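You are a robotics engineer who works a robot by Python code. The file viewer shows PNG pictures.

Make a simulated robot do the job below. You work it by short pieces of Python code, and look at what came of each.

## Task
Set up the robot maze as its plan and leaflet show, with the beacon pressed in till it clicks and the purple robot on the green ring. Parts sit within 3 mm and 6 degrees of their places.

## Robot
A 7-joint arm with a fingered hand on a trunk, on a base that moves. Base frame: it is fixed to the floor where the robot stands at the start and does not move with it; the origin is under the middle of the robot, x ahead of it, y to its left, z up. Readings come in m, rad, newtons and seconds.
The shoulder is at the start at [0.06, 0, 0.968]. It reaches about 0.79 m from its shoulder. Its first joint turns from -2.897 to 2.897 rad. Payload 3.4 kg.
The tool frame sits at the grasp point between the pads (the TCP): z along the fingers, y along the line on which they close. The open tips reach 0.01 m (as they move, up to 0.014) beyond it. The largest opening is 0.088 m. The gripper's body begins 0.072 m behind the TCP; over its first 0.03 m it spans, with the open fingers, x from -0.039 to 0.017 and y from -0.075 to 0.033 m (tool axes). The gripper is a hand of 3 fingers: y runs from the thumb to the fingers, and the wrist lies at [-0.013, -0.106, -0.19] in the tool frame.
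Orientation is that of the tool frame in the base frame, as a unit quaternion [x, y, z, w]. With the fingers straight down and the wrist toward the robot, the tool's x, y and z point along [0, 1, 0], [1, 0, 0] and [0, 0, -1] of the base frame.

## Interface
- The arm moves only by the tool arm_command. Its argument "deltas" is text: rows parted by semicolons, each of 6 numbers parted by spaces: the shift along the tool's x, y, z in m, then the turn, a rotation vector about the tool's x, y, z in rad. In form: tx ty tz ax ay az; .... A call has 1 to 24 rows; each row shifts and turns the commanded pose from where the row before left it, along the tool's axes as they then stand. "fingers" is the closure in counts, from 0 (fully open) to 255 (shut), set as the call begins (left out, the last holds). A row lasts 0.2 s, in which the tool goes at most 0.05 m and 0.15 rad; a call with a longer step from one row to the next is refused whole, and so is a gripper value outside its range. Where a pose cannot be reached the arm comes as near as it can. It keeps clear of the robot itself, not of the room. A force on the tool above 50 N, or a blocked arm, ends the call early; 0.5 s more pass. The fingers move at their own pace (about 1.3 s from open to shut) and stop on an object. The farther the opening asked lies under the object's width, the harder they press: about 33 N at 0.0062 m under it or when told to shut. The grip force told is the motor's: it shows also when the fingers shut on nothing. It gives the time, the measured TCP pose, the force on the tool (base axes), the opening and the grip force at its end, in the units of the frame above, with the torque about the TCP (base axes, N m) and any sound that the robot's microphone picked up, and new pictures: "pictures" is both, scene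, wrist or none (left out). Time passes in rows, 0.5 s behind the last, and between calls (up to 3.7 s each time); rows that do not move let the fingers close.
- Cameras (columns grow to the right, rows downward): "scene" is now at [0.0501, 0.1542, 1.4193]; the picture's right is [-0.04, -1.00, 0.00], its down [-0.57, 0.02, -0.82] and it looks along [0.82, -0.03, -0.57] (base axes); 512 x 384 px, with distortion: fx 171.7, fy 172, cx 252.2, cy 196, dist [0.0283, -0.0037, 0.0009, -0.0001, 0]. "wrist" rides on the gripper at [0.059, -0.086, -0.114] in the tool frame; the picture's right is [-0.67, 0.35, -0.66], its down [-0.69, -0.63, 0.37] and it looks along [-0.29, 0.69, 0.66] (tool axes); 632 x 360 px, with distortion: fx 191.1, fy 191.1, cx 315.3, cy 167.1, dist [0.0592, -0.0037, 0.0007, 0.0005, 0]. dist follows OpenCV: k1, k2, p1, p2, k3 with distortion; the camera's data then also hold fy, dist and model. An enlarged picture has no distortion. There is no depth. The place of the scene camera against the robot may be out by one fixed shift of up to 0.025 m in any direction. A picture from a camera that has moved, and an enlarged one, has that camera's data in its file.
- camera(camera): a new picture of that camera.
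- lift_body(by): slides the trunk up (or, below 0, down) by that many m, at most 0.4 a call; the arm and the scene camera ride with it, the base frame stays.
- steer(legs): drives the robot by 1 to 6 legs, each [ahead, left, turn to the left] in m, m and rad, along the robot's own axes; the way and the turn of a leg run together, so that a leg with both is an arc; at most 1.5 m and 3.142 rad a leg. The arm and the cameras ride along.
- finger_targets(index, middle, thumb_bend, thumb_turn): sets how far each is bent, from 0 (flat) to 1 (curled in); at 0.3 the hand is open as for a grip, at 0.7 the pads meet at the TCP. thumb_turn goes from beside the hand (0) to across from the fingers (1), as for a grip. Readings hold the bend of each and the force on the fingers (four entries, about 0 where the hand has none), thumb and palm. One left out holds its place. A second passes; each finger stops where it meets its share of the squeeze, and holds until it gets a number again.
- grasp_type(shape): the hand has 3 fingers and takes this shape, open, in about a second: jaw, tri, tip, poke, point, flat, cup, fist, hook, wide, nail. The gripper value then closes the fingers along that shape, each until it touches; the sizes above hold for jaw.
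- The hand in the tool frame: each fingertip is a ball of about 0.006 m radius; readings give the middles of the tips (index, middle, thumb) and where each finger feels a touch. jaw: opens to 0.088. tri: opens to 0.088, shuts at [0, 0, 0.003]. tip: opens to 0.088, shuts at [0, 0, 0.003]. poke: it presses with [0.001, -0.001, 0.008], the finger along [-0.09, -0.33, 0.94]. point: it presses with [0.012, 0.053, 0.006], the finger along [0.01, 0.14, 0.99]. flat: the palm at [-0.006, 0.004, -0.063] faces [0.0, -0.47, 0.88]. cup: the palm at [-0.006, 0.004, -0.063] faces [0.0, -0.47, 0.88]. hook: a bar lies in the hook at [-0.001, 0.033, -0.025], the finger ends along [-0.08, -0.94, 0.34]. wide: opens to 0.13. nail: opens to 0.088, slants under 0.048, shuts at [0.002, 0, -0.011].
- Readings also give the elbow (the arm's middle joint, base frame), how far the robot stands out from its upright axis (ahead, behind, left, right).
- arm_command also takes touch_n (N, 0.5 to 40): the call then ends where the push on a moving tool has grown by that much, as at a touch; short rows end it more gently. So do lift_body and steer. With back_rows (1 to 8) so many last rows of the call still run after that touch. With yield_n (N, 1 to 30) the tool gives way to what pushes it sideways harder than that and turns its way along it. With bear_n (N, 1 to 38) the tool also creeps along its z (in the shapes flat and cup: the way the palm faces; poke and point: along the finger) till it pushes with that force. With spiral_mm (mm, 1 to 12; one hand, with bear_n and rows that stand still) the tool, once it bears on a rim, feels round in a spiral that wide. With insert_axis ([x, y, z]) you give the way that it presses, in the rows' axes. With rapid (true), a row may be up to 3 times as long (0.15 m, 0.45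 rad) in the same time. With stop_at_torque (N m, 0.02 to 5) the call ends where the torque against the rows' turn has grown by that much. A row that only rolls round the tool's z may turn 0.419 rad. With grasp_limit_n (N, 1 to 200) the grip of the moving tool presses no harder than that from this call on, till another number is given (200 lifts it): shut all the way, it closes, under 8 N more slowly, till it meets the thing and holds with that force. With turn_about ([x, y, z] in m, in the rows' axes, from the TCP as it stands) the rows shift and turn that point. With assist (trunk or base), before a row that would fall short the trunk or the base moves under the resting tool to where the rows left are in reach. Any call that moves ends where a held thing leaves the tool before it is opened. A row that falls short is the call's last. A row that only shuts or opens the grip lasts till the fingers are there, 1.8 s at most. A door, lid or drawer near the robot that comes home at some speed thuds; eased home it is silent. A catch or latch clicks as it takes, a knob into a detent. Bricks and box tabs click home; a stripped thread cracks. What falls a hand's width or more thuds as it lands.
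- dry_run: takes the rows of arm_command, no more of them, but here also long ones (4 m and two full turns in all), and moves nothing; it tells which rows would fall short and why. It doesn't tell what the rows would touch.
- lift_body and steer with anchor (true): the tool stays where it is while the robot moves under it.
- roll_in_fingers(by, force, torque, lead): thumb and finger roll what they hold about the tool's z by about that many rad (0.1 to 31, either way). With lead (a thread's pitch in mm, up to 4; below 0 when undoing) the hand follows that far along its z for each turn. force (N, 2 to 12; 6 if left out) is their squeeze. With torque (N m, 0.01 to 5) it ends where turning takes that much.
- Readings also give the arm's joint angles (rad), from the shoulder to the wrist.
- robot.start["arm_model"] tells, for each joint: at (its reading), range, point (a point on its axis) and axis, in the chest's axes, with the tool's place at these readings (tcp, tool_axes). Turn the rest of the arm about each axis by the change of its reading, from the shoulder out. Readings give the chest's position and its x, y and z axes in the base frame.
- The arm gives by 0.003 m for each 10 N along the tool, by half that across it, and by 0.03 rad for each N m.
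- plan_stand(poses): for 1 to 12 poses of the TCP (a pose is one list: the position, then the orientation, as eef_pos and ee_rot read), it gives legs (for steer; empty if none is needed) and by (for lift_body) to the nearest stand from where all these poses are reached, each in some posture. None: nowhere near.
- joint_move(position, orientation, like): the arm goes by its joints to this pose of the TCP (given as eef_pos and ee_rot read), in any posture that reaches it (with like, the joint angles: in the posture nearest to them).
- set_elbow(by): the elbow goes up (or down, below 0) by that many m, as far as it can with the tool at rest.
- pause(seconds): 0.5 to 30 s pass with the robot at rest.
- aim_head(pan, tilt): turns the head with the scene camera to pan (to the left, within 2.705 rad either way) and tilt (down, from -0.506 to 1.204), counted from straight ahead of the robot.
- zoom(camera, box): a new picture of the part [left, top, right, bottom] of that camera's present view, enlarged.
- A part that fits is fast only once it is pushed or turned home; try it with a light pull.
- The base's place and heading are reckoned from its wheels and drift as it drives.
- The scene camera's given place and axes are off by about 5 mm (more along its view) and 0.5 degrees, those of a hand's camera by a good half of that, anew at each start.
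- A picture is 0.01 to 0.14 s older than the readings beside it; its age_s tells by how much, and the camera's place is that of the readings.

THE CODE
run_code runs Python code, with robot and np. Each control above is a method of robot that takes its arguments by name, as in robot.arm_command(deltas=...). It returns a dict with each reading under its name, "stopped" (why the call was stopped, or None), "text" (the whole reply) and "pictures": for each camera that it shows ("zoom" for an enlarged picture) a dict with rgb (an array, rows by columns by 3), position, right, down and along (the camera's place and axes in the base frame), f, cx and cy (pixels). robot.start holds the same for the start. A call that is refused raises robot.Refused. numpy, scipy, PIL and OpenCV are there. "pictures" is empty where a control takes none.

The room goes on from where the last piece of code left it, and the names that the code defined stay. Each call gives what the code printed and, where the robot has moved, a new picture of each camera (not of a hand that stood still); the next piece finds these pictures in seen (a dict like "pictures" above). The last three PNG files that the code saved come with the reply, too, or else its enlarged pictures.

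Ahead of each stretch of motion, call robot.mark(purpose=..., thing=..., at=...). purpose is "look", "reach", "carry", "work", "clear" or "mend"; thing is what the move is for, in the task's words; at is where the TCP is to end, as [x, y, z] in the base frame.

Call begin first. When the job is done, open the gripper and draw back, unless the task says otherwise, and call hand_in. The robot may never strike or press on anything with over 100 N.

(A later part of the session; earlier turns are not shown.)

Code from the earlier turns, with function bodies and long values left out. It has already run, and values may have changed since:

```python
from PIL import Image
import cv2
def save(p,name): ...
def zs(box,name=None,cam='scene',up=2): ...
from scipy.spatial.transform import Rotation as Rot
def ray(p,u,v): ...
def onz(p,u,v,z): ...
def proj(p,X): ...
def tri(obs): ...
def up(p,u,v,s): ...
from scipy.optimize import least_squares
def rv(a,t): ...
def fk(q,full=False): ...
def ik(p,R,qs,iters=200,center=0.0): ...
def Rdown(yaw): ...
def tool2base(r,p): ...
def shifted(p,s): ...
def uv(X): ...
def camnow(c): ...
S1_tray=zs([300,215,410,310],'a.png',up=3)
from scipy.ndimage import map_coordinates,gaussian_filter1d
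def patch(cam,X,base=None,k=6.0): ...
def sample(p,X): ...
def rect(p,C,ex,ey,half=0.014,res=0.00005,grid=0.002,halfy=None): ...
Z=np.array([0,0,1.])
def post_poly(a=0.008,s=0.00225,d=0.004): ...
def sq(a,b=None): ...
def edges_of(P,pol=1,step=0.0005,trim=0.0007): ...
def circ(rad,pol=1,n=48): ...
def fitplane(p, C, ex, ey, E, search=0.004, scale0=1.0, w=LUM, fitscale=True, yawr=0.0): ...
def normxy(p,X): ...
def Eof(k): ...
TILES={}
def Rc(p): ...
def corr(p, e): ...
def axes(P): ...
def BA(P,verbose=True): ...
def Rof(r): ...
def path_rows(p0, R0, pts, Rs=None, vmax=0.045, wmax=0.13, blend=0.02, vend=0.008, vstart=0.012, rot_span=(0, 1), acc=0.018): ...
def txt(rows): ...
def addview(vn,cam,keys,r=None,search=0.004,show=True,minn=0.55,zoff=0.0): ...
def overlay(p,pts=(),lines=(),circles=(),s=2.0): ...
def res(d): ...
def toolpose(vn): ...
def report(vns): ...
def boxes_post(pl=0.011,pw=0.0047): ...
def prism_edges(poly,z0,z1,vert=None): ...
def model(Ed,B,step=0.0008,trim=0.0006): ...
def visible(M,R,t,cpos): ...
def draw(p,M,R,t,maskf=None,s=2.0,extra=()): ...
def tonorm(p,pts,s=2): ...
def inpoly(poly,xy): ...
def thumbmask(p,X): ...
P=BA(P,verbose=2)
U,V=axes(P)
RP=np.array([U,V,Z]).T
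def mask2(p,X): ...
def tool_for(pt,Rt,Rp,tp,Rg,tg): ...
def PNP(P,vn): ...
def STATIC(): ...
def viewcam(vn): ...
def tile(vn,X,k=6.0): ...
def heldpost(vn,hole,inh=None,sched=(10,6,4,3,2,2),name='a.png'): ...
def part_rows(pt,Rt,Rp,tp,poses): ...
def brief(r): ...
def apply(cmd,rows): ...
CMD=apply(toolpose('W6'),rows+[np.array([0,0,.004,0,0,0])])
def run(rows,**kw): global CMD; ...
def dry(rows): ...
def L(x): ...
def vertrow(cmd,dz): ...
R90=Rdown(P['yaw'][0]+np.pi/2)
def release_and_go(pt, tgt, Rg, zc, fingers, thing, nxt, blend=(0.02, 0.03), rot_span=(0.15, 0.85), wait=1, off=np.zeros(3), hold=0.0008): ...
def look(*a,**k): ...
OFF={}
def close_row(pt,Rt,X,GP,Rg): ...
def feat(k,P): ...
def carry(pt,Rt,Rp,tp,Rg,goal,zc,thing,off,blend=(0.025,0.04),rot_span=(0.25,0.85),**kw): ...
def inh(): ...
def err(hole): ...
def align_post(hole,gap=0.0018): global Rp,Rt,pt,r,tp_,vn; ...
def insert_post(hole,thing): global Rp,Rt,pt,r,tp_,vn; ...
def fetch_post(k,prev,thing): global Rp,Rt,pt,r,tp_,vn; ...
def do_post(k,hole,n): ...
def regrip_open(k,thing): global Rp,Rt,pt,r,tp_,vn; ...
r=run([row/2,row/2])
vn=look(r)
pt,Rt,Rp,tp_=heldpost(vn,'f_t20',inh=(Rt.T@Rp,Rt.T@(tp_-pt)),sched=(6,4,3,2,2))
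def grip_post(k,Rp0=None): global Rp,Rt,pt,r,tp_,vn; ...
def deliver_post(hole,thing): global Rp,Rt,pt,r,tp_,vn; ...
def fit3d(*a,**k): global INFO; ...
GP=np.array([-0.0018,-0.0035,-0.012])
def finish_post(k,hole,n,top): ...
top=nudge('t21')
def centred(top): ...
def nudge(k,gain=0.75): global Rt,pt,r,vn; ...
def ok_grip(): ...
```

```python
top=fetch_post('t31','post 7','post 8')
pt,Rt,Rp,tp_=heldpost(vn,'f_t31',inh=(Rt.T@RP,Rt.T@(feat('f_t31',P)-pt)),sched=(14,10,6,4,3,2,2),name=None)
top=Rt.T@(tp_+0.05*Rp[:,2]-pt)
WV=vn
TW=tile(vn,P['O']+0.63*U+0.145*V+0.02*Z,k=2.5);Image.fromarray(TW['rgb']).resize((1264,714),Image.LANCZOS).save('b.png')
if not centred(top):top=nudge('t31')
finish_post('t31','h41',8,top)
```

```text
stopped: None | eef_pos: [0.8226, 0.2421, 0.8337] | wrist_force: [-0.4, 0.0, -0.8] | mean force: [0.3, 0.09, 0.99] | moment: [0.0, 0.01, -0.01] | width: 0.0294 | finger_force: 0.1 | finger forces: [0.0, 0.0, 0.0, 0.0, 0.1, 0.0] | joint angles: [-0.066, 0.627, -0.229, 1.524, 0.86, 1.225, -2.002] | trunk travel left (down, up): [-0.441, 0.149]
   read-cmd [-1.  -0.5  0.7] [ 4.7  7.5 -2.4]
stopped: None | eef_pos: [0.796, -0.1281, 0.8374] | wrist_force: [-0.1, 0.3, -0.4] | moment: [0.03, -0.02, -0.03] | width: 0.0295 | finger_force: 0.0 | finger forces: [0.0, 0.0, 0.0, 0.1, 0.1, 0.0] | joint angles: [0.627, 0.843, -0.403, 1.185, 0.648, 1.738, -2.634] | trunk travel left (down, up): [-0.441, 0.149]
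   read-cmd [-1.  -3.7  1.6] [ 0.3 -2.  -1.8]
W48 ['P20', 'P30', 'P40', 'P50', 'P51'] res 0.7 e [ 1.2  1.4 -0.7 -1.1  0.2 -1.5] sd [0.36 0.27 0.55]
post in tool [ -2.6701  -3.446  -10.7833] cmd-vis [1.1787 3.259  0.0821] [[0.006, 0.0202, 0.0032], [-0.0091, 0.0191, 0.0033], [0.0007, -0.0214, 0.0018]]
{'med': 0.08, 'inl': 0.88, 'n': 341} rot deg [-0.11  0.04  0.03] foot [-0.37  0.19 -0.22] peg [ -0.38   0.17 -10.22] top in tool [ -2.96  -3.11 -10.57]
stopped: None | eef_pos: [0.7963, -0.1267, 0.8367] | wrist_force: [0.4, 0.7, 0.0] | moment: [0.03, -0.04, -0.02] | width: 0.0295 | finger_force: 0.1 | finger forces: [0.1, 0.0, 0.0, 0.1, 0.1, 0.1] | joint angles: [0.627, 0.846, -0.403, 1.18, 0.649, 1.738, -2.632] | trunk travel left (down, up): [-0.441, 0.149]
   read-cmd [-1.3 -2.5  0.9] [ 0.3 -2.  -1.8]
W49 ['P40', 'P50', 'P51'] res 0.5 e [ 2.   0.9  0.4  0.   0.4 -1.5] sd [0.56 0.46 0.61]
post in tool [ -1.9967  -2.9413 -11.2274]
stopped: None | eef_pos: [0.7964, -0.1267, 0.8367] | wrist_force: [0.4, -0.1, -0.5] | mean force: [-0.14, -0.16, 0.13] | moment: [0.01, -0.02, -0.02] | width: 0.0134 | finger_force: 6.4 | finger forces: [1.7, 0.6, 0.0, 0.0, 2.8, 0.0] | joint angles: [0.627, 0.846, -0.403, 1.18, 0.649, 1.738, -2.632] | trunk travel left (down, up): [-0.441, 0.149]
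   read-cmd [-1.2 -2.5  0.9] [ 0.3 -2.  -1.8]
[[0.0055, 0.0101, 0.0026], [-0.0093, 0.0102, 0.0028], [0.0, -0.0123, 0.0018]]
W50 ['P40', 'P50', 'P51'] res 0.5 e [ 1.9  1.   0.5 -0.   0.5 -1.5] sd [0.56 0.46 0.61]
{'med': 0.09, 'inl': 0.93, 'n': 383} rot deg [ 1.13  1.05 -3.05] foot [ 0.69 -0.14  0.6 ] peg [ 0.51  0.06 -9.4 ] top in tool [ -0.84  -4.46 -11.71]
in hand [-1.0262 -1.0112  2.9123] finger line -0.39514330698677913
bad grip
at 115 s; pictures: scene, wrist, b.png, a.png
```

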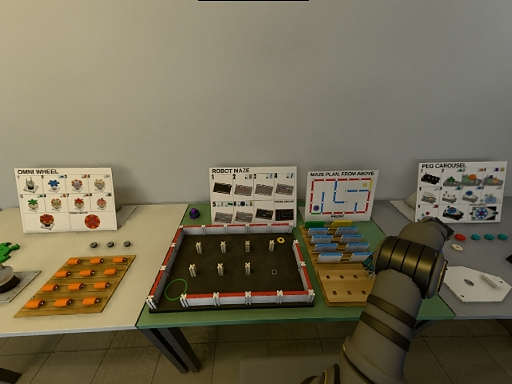

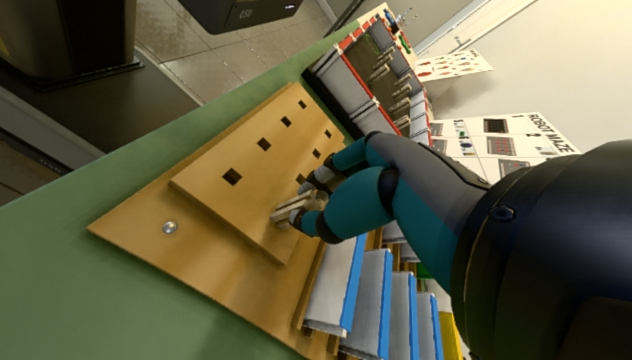

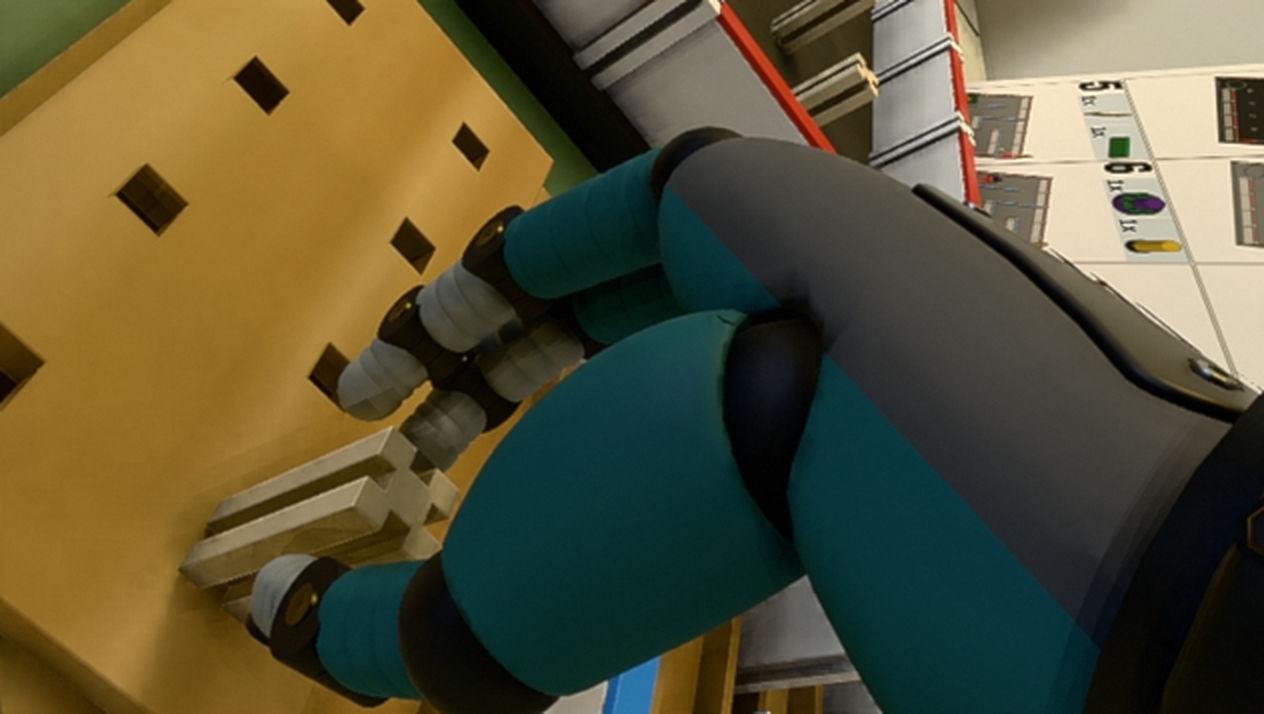

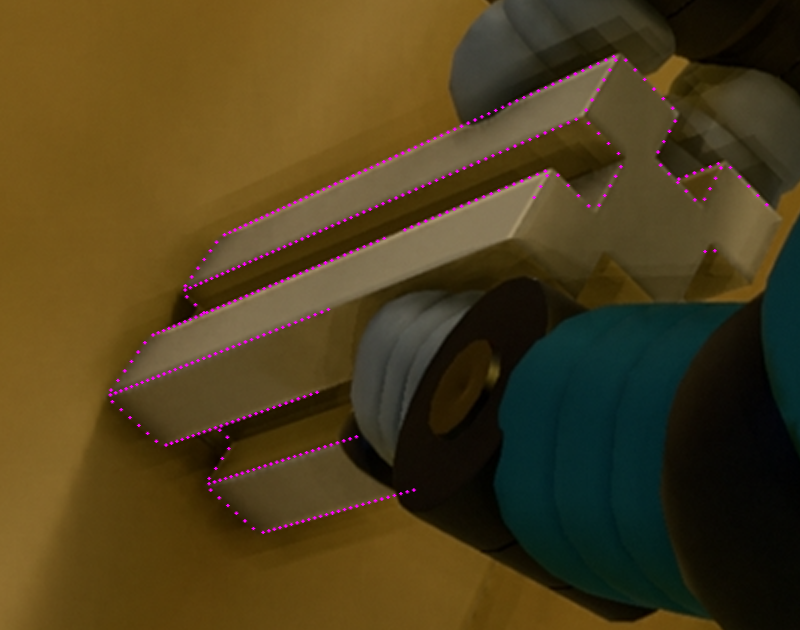

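```python
TW=corr(zs([290,255,395,360],'b.png',cam='wrist',up=2),P['wrist']+P['v'+vn]);TWv=vn
I=inh();r=run([np.zeros(6)]);print(r['fingertips'])
vn=look(r);pt,Rt,Rp,tp_=heldpost(vn,'f_t31',inh=I,sched=(14,10,6,4,3,2,2))
if ok_grip():print('RESULT',deliver_post('h41','post 8'))
```

```text
stopped: None | eef_pos: [0.7964, -0.1267, 0.8367] | wrist_force: [-0.5, 0.0, 0.3] | mean force: [0.0, 0.54, 0.11] | moment: [-0.03, -0.01, 0.0] | width: 0.0121 | finger_force: 6.4 | finger forces: [2.4, 1.3, 0.1, 0.0, 4.3, 0.0] | joint angles: [0.627, 0.846, -0.403, 1.18, 0.649, 1.738, -2.632] | trunk travel left (down, up): [-0.441, 0.149]
   read-cmd [-1.2 -2.5  0.9] [ 0.3 -2.  -1.8]
[[0.0055, 0.0101, 0.0026], [-0.0097, 0.0095, 0.0031], [0.0, -0.0123, 0.0018]]
W51 ['P40', 'P50', 'P51'] res 0.5 e [ 2.   1.   0.5 -0.   0.5 -1.5] sd [0.56 0.46 0.61]
{'med': 0.08, 'inl': 0.91, 'n': 388} rot deg [ 0.81  1.01 -2.97] foot [ 0.67 -0.55  0.66] peg [ 0.49 -0.4  -9.34] top in tool [ -0.71  -4.51 -11.85]
in hand [-0.9726 -0.7022  2.8329] finger line 2.370859841920647
stopped: None | eef_pos: [0.7244, 0.2135, 0.8537] | wrist_force: [0.1, 0.6, -0.3] | moment: [0.05, -0.03, 0.0] | width: 0.0123 | finger_force: 5.6 | finger forces: [2.5, 1.3, 0.1, 0.1, 4.9, 0.0] | joint angles: [-0.016, 0.265, -0.14, 1.977, 0.744, 1.15, -2.119] | trunk travel left (down, up): [-0.441, 0.149]
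   read-cmd [-2.  -0.8  1.2] [0.5 4.3 7. ]
W52 ['P00', 'P01', 'P10', 'P20', 'P30', 'P40', 'P43', 'h41'] res 0.6 e [ 0.6  0.5  1.5  0.8  0.3 -0. ] sd [0.17 0.11 0.09]
{'med': 0.08, 'inl': 0.89, 'n': 391} rot deg [ 0.55  0.07 -1.39] foot [-0.76 -0.83 17.18] peg [-0.77 -0.73  7.18] top in tool [ -0.74  -4.49 -11.88]
cmd-vis [2.3322 1.3536 0.5598]
stopped: None | eef_pos: [0.7262, 0.2132, 0.8362] | wrist_force: [-0.7, 1.0, 2.7] | moment: [-0.02, 0.02, 0.02] | width: 0.0123 | finger_force: 6.0 | finger forces: [3.0, 1.8, 0.1, 0.0, 5.2, 0.1] | joint angles: [-0.059, 0.326, -0.194, 1.969, 0.773, 1.143, -2.176] | trunk travel left (down, up): [-0.441, 0.149]
   read-cmd [-1.5 -0.6  2.9] [5.4 1.7 0.9]
W53 ['P10', 'P20', 'P30', 'P40', 'P43'] res 0.5 e [ 1.5  2.6  1.1 -0.6 -0.5 -0.8] sd [0.29 0.17 0.14]
{'med': 0.07, 'inl': 0.92, 'n': 385} rot deg [-0.16  1.38 -0.2 ] foot [ 0.13  0.22 -0.17] peg [ -0.11   0.19 -10.17] top in tool [ -0.68  -4.67 -12.47]
RESULT True
at 120 s; pictures: scene, wrist, b.png, a.png
```

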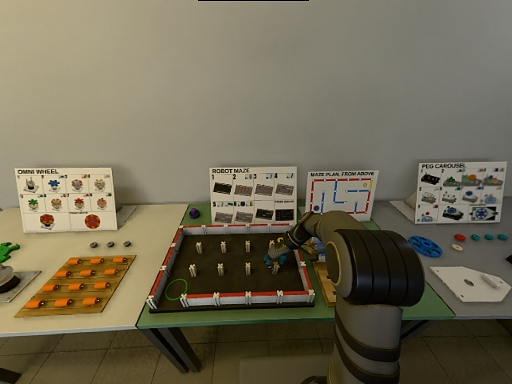

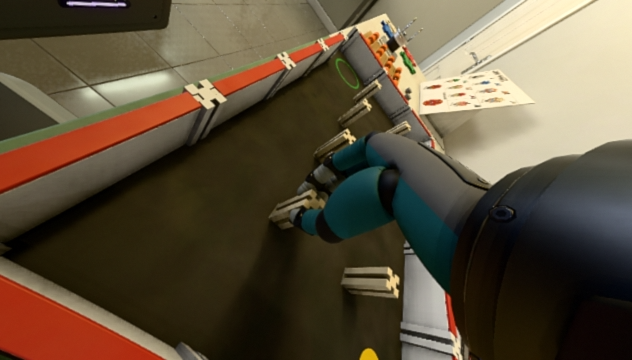

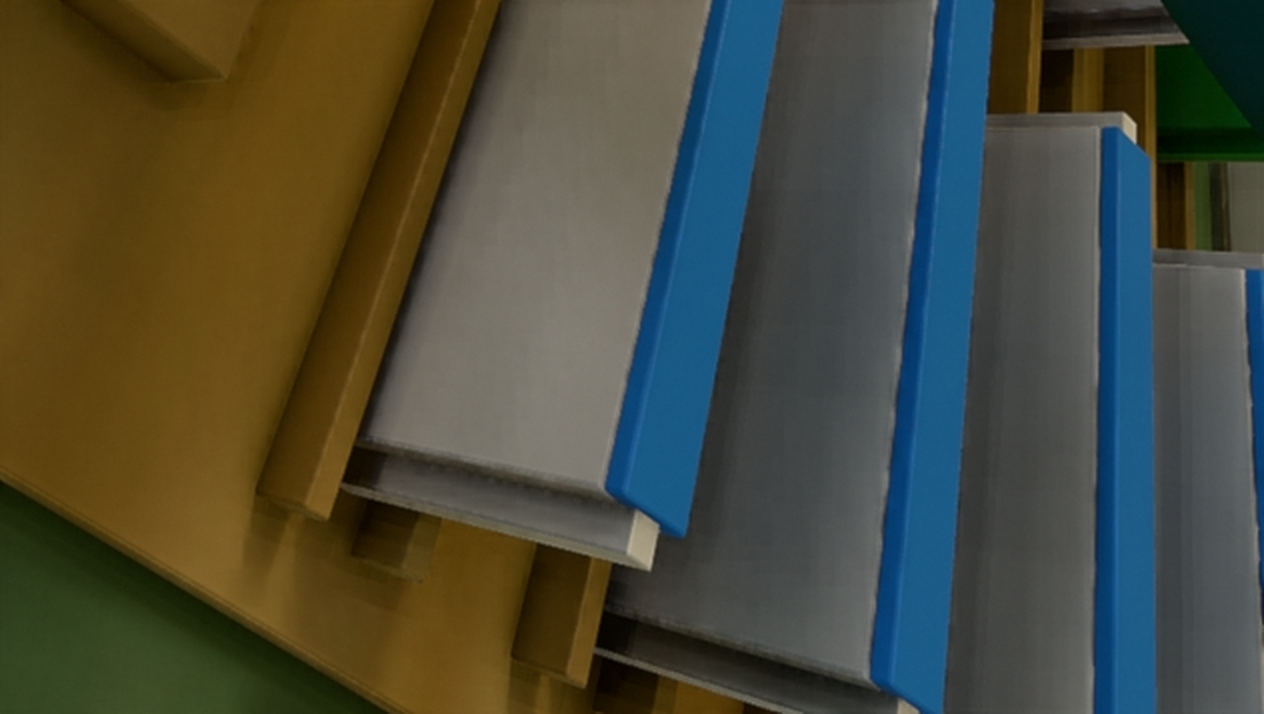

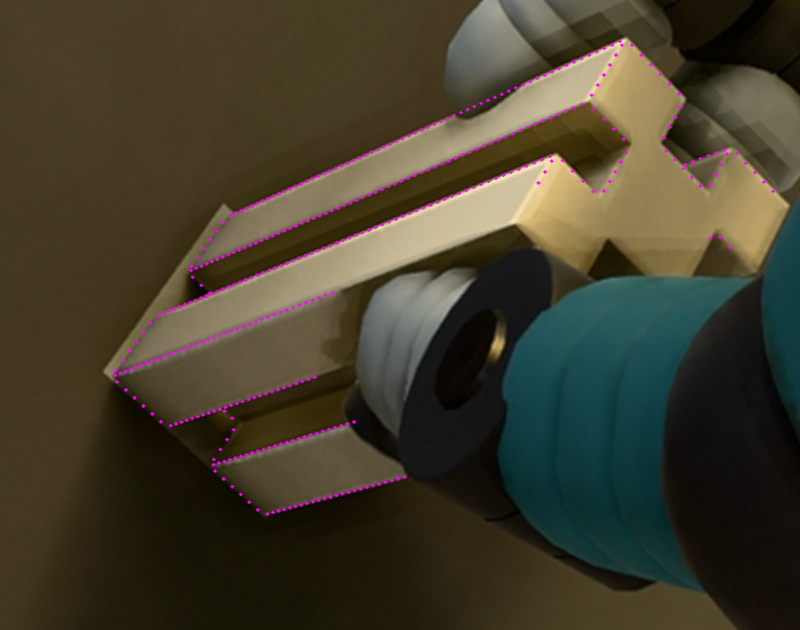

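```python
def uv(X):return RP.T@(X-P['O'])
def XY(u,v,z):return P['O']+RP@np.array([u,v,z])
ST=corr(S1_tray,P['scene']+P['vS1'])
X,e=tri([up(TW,643,540,2),up(ST,1021,468,3)]);print(uv(X),e)
zt=X[2]
for n,pts in {'L0':((351,482),(622,479)),'R0':((748,473),(1021,468)),'L1':((307,370),(562,366)),'R1':((688,359),(942,356)),'L2':((263,267),(508,262)),'R2':((626,258),(869,254)),'L3':((226,175),(458,172)),'R3':((571,167),(803,162)),'G':((192,87),(413,85)),'Y':((520,80),(742,77))}.items():
    a,b=[uv(onz(*up(ST,*p,3),zt)) for p in pts];print(n,((a+b)/2).round(4),np.linalg.norm(a-b).round(4))
C=XY(0.63+0.13,0.145,0);C[2]=zt
a=rect(TW,XY(0.79,0.145,zt-P['O'][2]),U,V,0.02,0.00005,0.002)
t=corr(TILES['W1','P50'],P['wrist']+P['vW1'])
b=rect(t,feat('P50',P),U,V,0.02,0.00005,0.002)
save(np.hstack([a,b]),'a.png')
```

```text
[0.7995 0.145  0.0367] [np.float64(0.0002658279882538458), np.float64(0.0002658279882534818)]
L0 [0.6254 0.1454 0.0367] 0.0873
R0 [0.7549 0.1452 0.0367] 0.0888
L1 [0.6256 0.19   0.0367] 0.0867
R1 [0.7563 0.1903 0.0367] 0.0868
L2 [0.6254 0.2354 0.0367] 0.0878
R2 [0.7558 0.2353 0.0367] 0.0875
L3 [0.6251 0.2795 0.0367] 0.0868
R3 [0.7555 0.28   0.0367] 0.0879
G [0.6256 0.326  0.0367] 0.0865
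Y [0.7555 0.3261 0.0367] 0.0876
at 120 s; pictures: a.png
```

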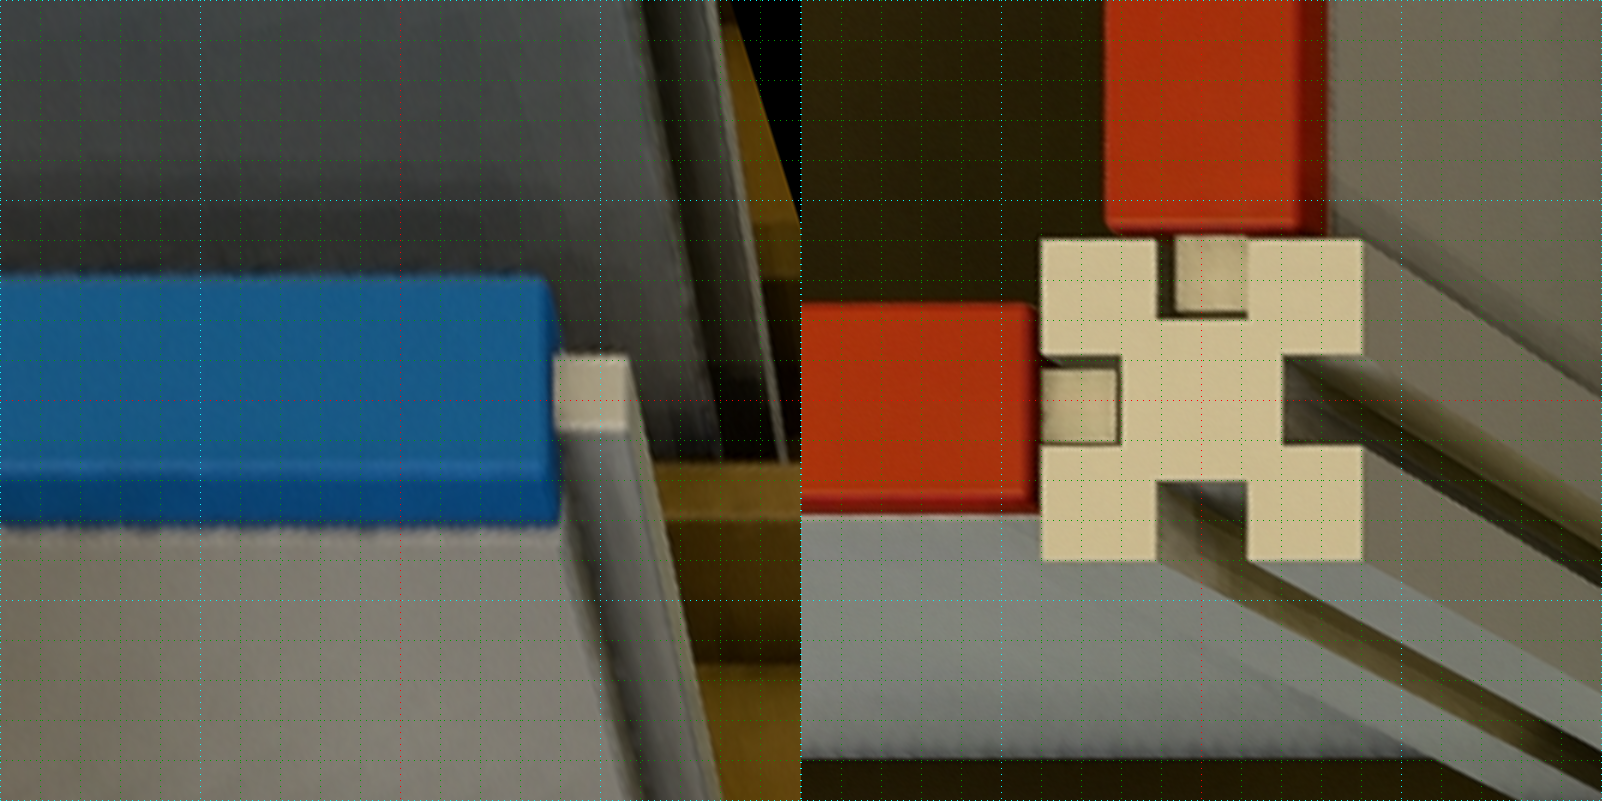

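```python
R0_=Rdown(P['yaw'][0])
RACK={f'{c}{j}':np.array([u,0.1452+0.045*j]) for c,u in (('L',0.6255),('R',0.7555)) for j in range(5)}
GW=np.array([-0.001,-0.002,-0.009])
top=XY(*RACK['L3'],0.0377);tgt=top-R0_@GW+Z*0.03
r0,rows,ps=release_and_go(pt,tgt,R0_,0.885,175,'post 8','wall 1',off=np.array([0.0006,0.0025,0.0008]),blend=(0.02,0.02),rot_span=(0.14,0.97));print(len(rows),((ps-P['O'])@RP).round(3))
dry(r0+rows)
robot.mark(purpose='clear',thing='post 8',at=L(pt));r=run(r0,fingers=175)
robot.mark(purpose='reach',thing='wall 1',at=L(tgt));r=run(rows)
vn=look(r);pt,Rt=toolpose(vn);print('cmd-vis',(CMD[0]-pt)*1000,Rt.T@(top-pt),r['fingertips'])
TA=tile(vn,top-0.01*Z,k=3.5);Image.fromarray(TA['rgb']).resize((1264,714),Image.LANCZOS).save('a.png')
```

```text
17 [[0.396 0.102 0.048]
 [0.396 0.102 0.071]
 [0.406 0.11  0.088]
 [0.423 0.124 0.088]
 [0.441 0.138 0.088]
 [0.459 0.152 0.088]
 [0.477 0.167 0.088]
 [0.494 0.181 0.088]
 [0.512 0.195 0.088]
 [0.53  0.209 0.088]
 [0.548 0.224 0.088]
 [0.565 0.238 0.088]
 [0.583 0.252 0.088]
 [0.601 0.266 0.088]
 [0.618 0.28  0.084]
 [0.622 0.283 0.065]
 [0.622 0.283 0.06 ]]
stopped: None | eef_pos: [0.7265, 0.2124, 0.834] | wrist_force: [0.1, 0.5, 0.1] | mean force: [-0.44, 0.35, 1.37] | moment: [0.01, -0.01, -0.02] | width: 0.0296 | finger_force: 0.1 | finger forces: [0.0, 0.1, 0.0, 0.0, 0.0, 0.1] | joint angles: [-0.061, 0.328, -0.192, 1.97, 0.773, 1.138, -2.178] | trunk travel left (down, up): [-0.441, 0.149]
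   read-cmd [-1.2 -1.4  0.7] [ 2.8  5.3 -1.1]
stopped: None | eef_pos: [0.9643, 0.0462, 0.8563] | wrist_force: [0.1, 0.1, 0.0] | moment: [0.0, 0.01, -0.01] | width: 0.0286 | finger_force: 0.2 | finger forces: [0.0, 0.1, 0.1, 0.0, 0.0, 0.1] | joint angles: [0.009, 0.634, -0.531, 1.51, 0.958, 0.63, -1.025] | trunk travel left (down, up): [-0.441, 0.149]
   read-cmd [-1.  -0.3  0.2] [-3.2  2.4  0.3]
W54 ['P53'] res 0.1 e [-0.3  1.   0.3  0.6  0.1  0.4] sd [0.68 0.58 0.86]
cmd-vis [-0.3894  3.3497  1.6024] [ 0.0001 -0.0027  0.0202] [[0.0053, 0.019, 0.0029], [-0.009, 0.0197, 0.0033], [-0.0001, -0.0207, 0.0027]]
at 126 s; pictures: scene, wrist, a.png
```

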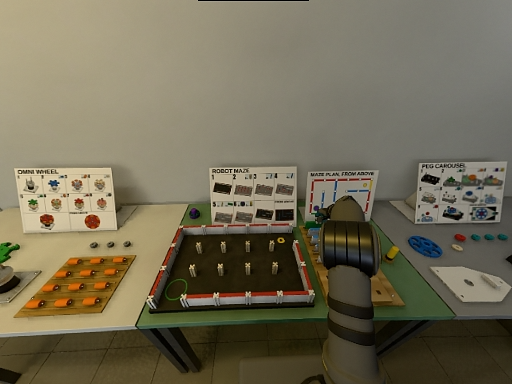

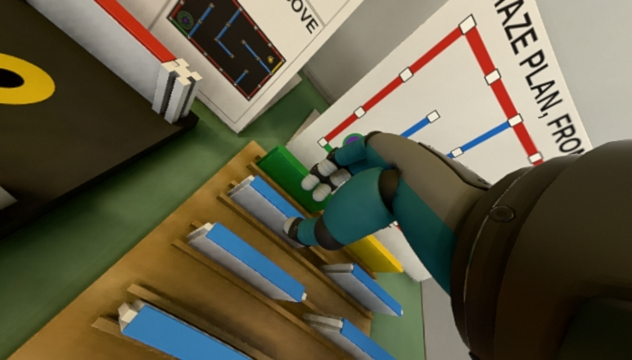

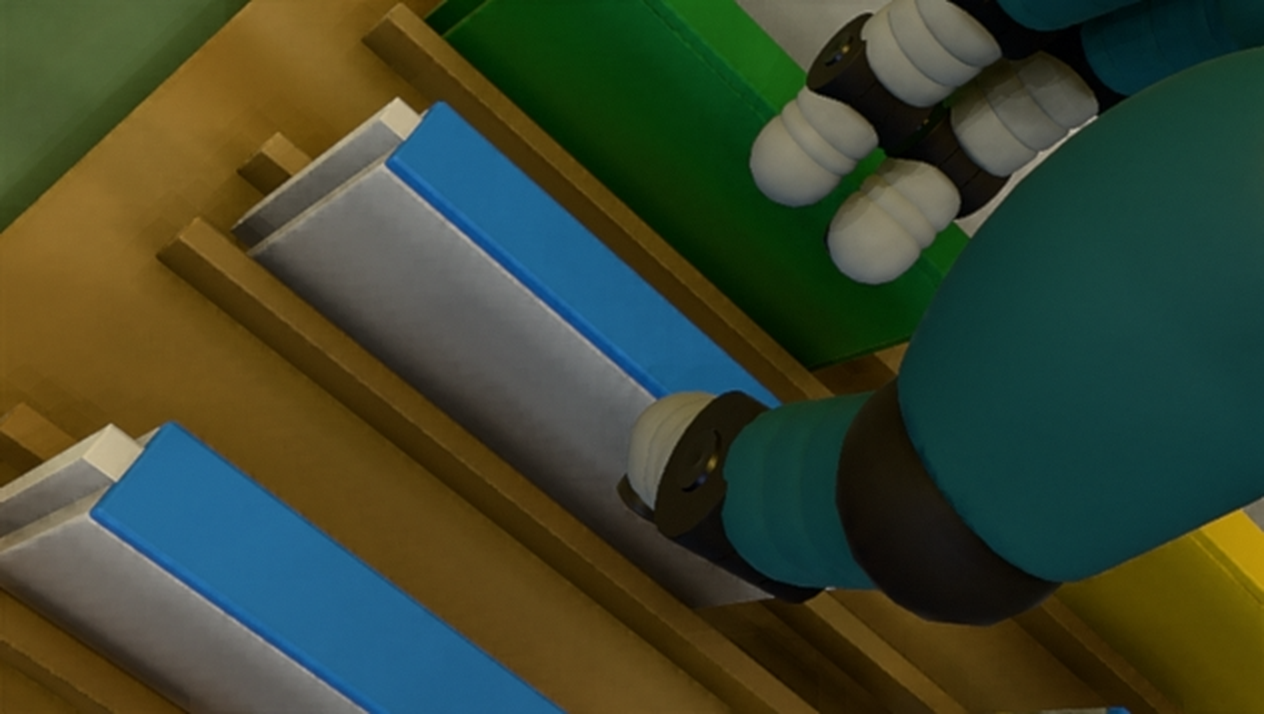

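```python
def wall_model(d,bottom=True,cap=True):
    Lb,Lt,T,w,Ht,Hc,H,Hb=d;Ed=[];N=[];K=[]
    def add(a,b,n,k):Ed.append((np.array(a,float),np.array(b,float)));N.append(n);K.append(k)
    for sy in (-1,1):
        if cap:add((-Lb,sy*T,Hc),(Lb,sy*T,Hc),60,'cap')
        add((-Lb,sy*T,H),(Lb,sy*T,H),50,'top')
        if bottom:add((-Lb,sy*T,0),(Lb,sy*T,0),70,'bot')
    for sx in (-1,1):
        add((sx*Lb,-T,H),(sx*Lb,T,H),8,'top')
        if bottom:add((sx*Lb,-T,0),(sx*Lb,T,0),10,'bot');add((sx*Lt,-w,Hb),(sx*Lt,w,Hb),6,'tb')
        add((sx*Lt,-w,Ht),(sx*Lt,w,Ht),6,'tt')
        for sy in (-1,1):
            z0=0 if bottom else 0.014
            add((sx*Lb,sy*T,z0),(sx*Lb,sy*T,Hc),40,'v');add((sx*Lt,sy*w,z0+Hb),(sx*Lt,sy*w,Ht),40,'tv');add((sx*Lb,sy*w,Ht),(sx*Lt,sy*w,Ht),6,'tt')
            if bottom:add((sx*Lb,sy*w,Hb),(sx*Lt,sy*w,Hb),6,'tb')
    X=[];Tt=[];I=[]
    for i,((a,b),n) in enumerate(zip(Ed,N)):
        Ln=np.linalg.norm(b-a);t=(b-a)/Ln;tr=0.0007
        for s in np.linspace(tr,Ln-tr,n):X.append(a+t*s);Tt.append(t);I.append(i)
    B=[(np.array([0,0,H/2]),np.array([Lb,T,H/2])),(np.array([0,0,(Ht+Hb)/2]),np.array([Lt,w,(Ht-Hb)/2]))]
    return dict(X=np.array(X),T=np.array(Tt),I=np.array(I),B=B,K=np.array(K)[np.array(I)])
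def assoc(p,M,R,t,w,maskf=None):
    im=cv2.GaussianBlur(p['rgb'].astype(np.float32),(0,0),0.5)/130
    vis=visible(M,R,t,p['position']);Xw=M['X']@R.T+t;a=proj(p,Xw);b=proj(p,Xw+M['T']@R.T*0.0005);tn=b-a;tn/=np.linalg.norm(tn,axis=1)[:,None];n=np.stack([-tn[:,1],tn[:,0]],1)
    Hh,Ww=im.shape[:2];vis&=(a[:,0]>w+2)&(a[:,0]<Ww-w-3)&(a[:,1]>w+2)&(a[:,1]<Hh-w-3)
    if maskf is not None:vis&=~maskf(p,Xw)
    idx=np.where(vis)[0]
    if not len(idx):return None
    ts=np.arange(-w-1,w+1.01,0.25);g=0
    for o in (-1.5,0,1.5):
        Q=a[idx,None,:]+ts[None,:,None]*n[idx,None,:]+o*tn[idx,None,:]
        g=g+cv2.remap(im,Q[...,0].astype(np.float32),Q[...,1].astype(np.float32),cv2.INTER_CUBIC)/3
    g=np.linalg.norm(gaussian_filter1d(g,2,axis=1,order=1),axis=2)*4
    pk=(g[:,1:-1]>g[:,:-2])&(g[:,1:-1]>=g[:,2:])&(g[:,1:-1]>0.025)
    sc=np.where(pk,np.minimum(g[:,1:-1],0.25)*np.exp(-(ts[1:-1]/(0.6*w))**2/2),0);k=sc.argmax(1)+1;ok=sc.max(1)>0;ar=np.arange(len(k))
    y0,y1,y2=g[ar,k-1],g[ar,k],g[ar,k+1];off=ts[k]+0.25*0.5*(y0-y2)/(y0-2*y1+y2-1e-9)
    return (p,idx[ok],(a[idx]+off[:,None]*n[idx])[ok],n[idx][ok],np.minimum(y1[ok],0.25)/0.25,len(idx))
D0=np.array([0.0415,0.0454,0.005,0.0019,0.049,0.047,0.05,0.0])
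MW=wall_model(D0,bottom=False);ims=[];CAL=[]
for k in ['L3','L2','L1','R3']:
    t0=XY(*RACK[k],0.0377-0.05);tl=[tile(vn,t0+0.035*Z+s*0.03*U) for s in (-1,1)]
    Rq,tq,info=fit3d(tl,MW,RP,t0,thumbmask,sched=(20,14,10,6,4,3,2),prior=(0.01,0.001))
    print(k,info,np.degrees(Rot.from_matrix(RP.T@Rq).as_rotvec()).round(2),uv(tq));CAL.append((tl,Rq,tq))
    ims.append(np.hstack([draw(t,MW,Rq,tq,thumbmask,1.3) for t in tl]))
save(np.vstack(ims[:3]),'a.png')
```

```text
L3 {'med': 0.36, 'inl': 0.53, 'n': 263} [ 0.04  0.05 -0.58] [ 0.6256  0.2801 -0.0127]
L2 {'med': 0.19, 'inl': 0.75, 'n': 417} [ 0.    0.09 -0.01] [ 0.6262  0.2349 -0.0128]
L1 {'med': 0.24, 'inl': 0.66, 'n': 265} [-0.55 -0.61 -0.02] [ 0.6261  0.1897 -0.0113]
R3 {'med': 0.53, 'inl': 0.59, 'n': 389} [-0.24  0.36 -0.08] [ 0.7574  0.2801 -0.0126]
at 126 s; pictures: a.png
```

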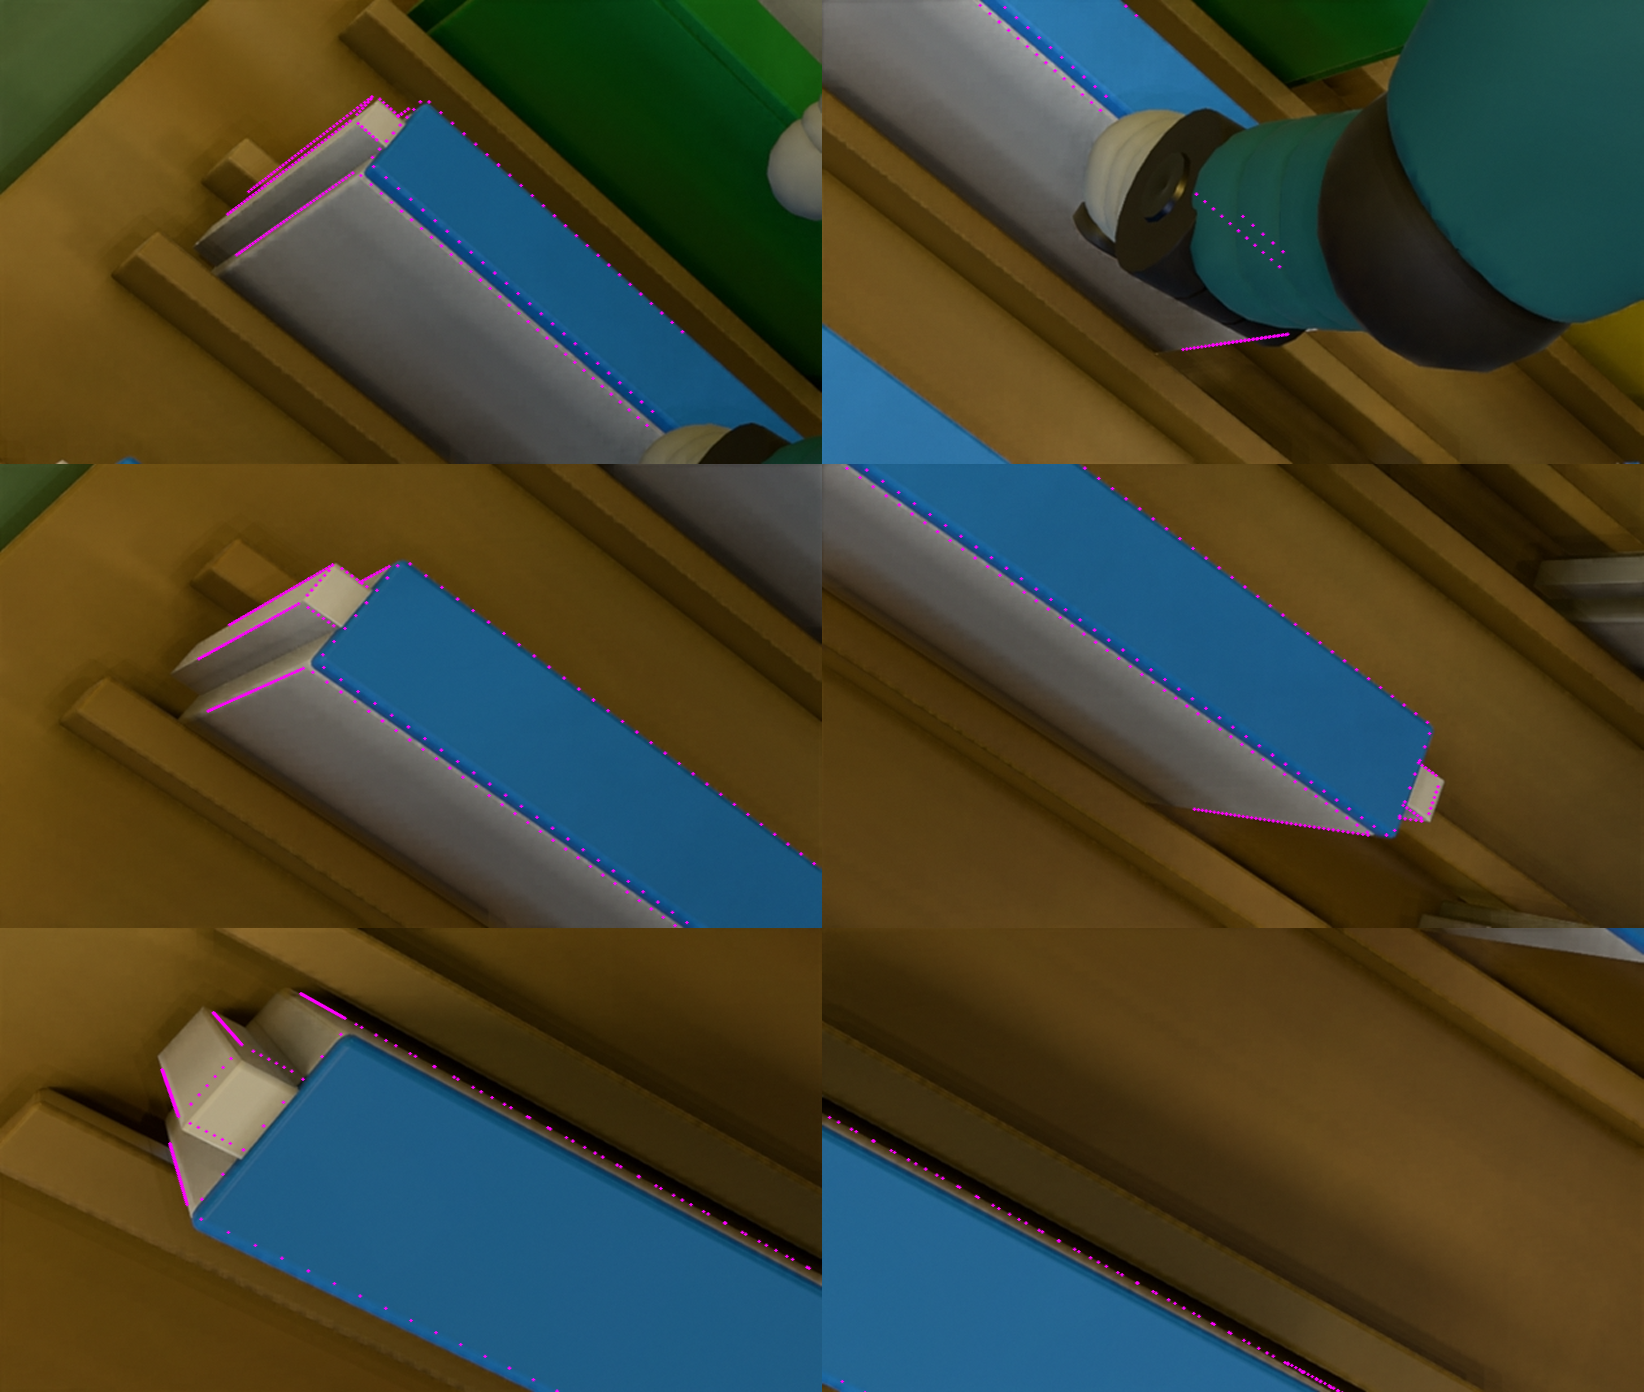

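```python
def wall_model(d,bottom=True,cap=True,top=True):
    Lb,Lt,T,w,Ht,Hc,H,Hb,rr=d;Ed=[];N=[];K=[]
    def add(a,b,n,k):Ed.append((np.array(a,float),np.array(b,float)));N.append(n);K.append(k)
    for sy in (-1,1):
        if cap:add((-Lb+.001,sy*T,Hc),(Lb-.001,sy*T,Hc),60,'cap')
        if top:add((-Lb+.001,sy*(T-rr),H-rr),(Lb-.001,sy*(T-rr),H-rr),50,'top')
        if bottom:add((-Lb,sy*T,0),(Lb,sy*T,0),70,'bot')
    for sx in (-1,1):
        if bottom:add((sx*Lb,-T,0),(sx*Lb,T,0),10,'bot');add((sx*Lt,-w,Hb),(sx*Lt,w,Hb),6,'tb')
        add((sx*Lt,-w,Ht),(sx*Lt,w,Ht),6,'tt')
        for sy in (-1,1):
            z0=0 if bottom else 0.014
            add((sx*Lb,sy*T,z0),(sx*Lb,sy*T,Hc-.001),40,'v');add((sx*Lt,sy*w,z0+Hb),(sx*Lt,sy*w,Ht),40,'tv');add((sx*Lb,sy*w,Ht),(sx*Lt,sy*w,Ht),6,'tt')
            if bottom:add((sx*Lb,sy*w,Hb),(sx*Lt,sy*w,Hb),6,'tb')
    X=[];Tt=[];I=[]
    for i,((a,b),n) in enumerate(zip(Ed,N)):
        Ln=np.linalg.norm(b-a);t=(b-a)/Ln;tr=0.0007
        for s in np.linspace(tr,Ln-tr,n):X.append(a+t*s);Tt.append(t);I.append(i)
    B=[(np.array([0,0,(H-rr)/2]),np.array([Lb,T-rr,(H-rr)/2])),(np.array([0,0,Hc/2]),np.array([Lb,T,Hc/2])),(np.array([0,0,(Ht+Hb)/2]),np.array([Lt,w,(Ht-Hb)/2]))]
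    M=dict(X=np.array(X),T=np.array(Tt),I=np.array(I),B=B,K=np.array(K)[np.array(I)])
    return M
def far_top_only(M,R,t,c):
    # the near top edge is a rounded highlight, not an outline: leave it out
    side=np.sign((R.T@(c-t))[1]);return (M['K']=='top')&(np.sign(M['X'][:,1])==side)
def dropk(M,drop):
    return {k:(v[~drop] if k!='B' else v) for k,v in M.items()}
def calib(sets,D,sched=(8,5,4,3,2,2),bottom=False,sig=None,cap=True):
    # sets: (tiles, R0, t0, pose sigma rot, pose sigma trans, group); a common shift per group
    ng=max(s[5] for s in sets)+1;x=np.r_[D,np.zeros(6*ng),np.zeros(6*len(sets))];nd=len(D);Dp=D.copy()
    sig=np.array([.001,.001,.0005,.0003,.001,.002,1e-6,.001,.0002]) if sig is None else sig
    def pose(x,i):
        g=x[nd+6*sets[i][5]:][:6];e=x[nd+6*ng+6*i:][:6];c=sets[i][0][0]['position'];Rg=Rot.from_rotvec(g[:3]).as_matrix()
        return Rg@Rot.from_rotvec(e[:3]).as_matrix()@sets[i][1],c+Rg@(sets[i][2]+e[3:]-c)+g[3:]
    for w in sched:
        M=wall_model(x[:nd],bottom,cap);data=[]
        for i,s in enumerate(sets):
            R,t=pose(x,i);drop=far_top_only(M,R,t,s[0][0]['position'])
            for p in s[0]:
                a=assoc(p,M,R,t,w,lambda p,X:drop|(thumbmask(p,X) if p['position'][2]<1.3 else False))
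                if a:data.append((i,a))
        J=np.stack([(wall_model(x[:nd]+1e-4*np.eye(nd)[k],bottom,cap)['X']-M['X'])/1e-4 for k in range(nd)],-1);xb=x[:nd].copy()
        def res(x):
            X=M['X']+J@(x[:nd]-xb);r=[]
            for i,(p,idx,q,n,ww,_) in data:
                R,t=pose(x,i);e=((proj(p,X[idx]@R.T+t)-q)*n).sum(1)*np.sqrt(ww)/0.3;c=max(.4,w/5)/0.3;r.append(np.sign(e)*c*np.sqrt(np.log1p((e/c)**2))*0.4)
            r.append((x[:nd]-Dp)/sig)
            for g in range(ng):r.append(x[nd+6*g:][:6]/GS[g])
            for i,s in enumerate(sets):r.append(x[nd+6*ng+6*i:][:6]/np.r_[s[3],s[4]])
            return np.concatenate(r)
        s=least_squares(res,x,x_scale=0.001);x=s.x
    sd=np.sqrt(np.diag(np.linalg.inv(s.jac.T@s.jac)))
    print('dims',(x[:nd]*1000).round(2),'+-',(sd[:nd]*1000).round(2));print('groups',(x[nd:nd+6*ng]*1000).round(2));print((x[nd+6*ng:].reshape(-1,6)*1000).round(2))
    return x[:nd],[pose(x,i) for i in range(len(sets))]
D1=np.array([0.0415,0.0454,0.005,0.0019,0.0495,0.0482,0.05,0.0,0.0002])
GS=[np.r_[[.002]*3,[.001]*3]]
sets=[(c[0],RP,XY(*RACK[k],0.0377-0.05),[.001]*3,[.0001,.0001,.00002],0) for k,c in zip(['L3','L2','L1','R3'],CAL)]
D1,poses=calib(sets,D1)
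MW=wall_model(D1,False)
save(np.vstack([np.hstack([draw(t,MW,*ps,thumbmask,1.3) for t in s[0]]) for s,ps in zip(sets[:3],poses)]),'a.png')
TF=corr(zs([290,130,395,200],'b.png',cam='wrist',up=2),P['wrist']+P['v'+vn])
```

```text
dims [41.68 45.36  4.76  1.87 49.4  48.15 50.    0.01 -0.18] +- [0.08 0.08 0.02 0.01 0.15 2.   0.   1.   0.05]
groups [ 0.43  0.92 -1.26 -0.01 -0.27  0.03]
[[-0.3  -0.12  0.06 -0.02  0.21  0.  ]
 [ 1.09 -0.1   0.5   0.   -0.41 -0.  ]
 [-0.42  0.67 -0.36  0.04  0.22  0.  ]
 [ 0.09 -0.06 -0.2  -0.01 -0.03  0.  ]]
at 126 s; pictures: a.png, b.png
```

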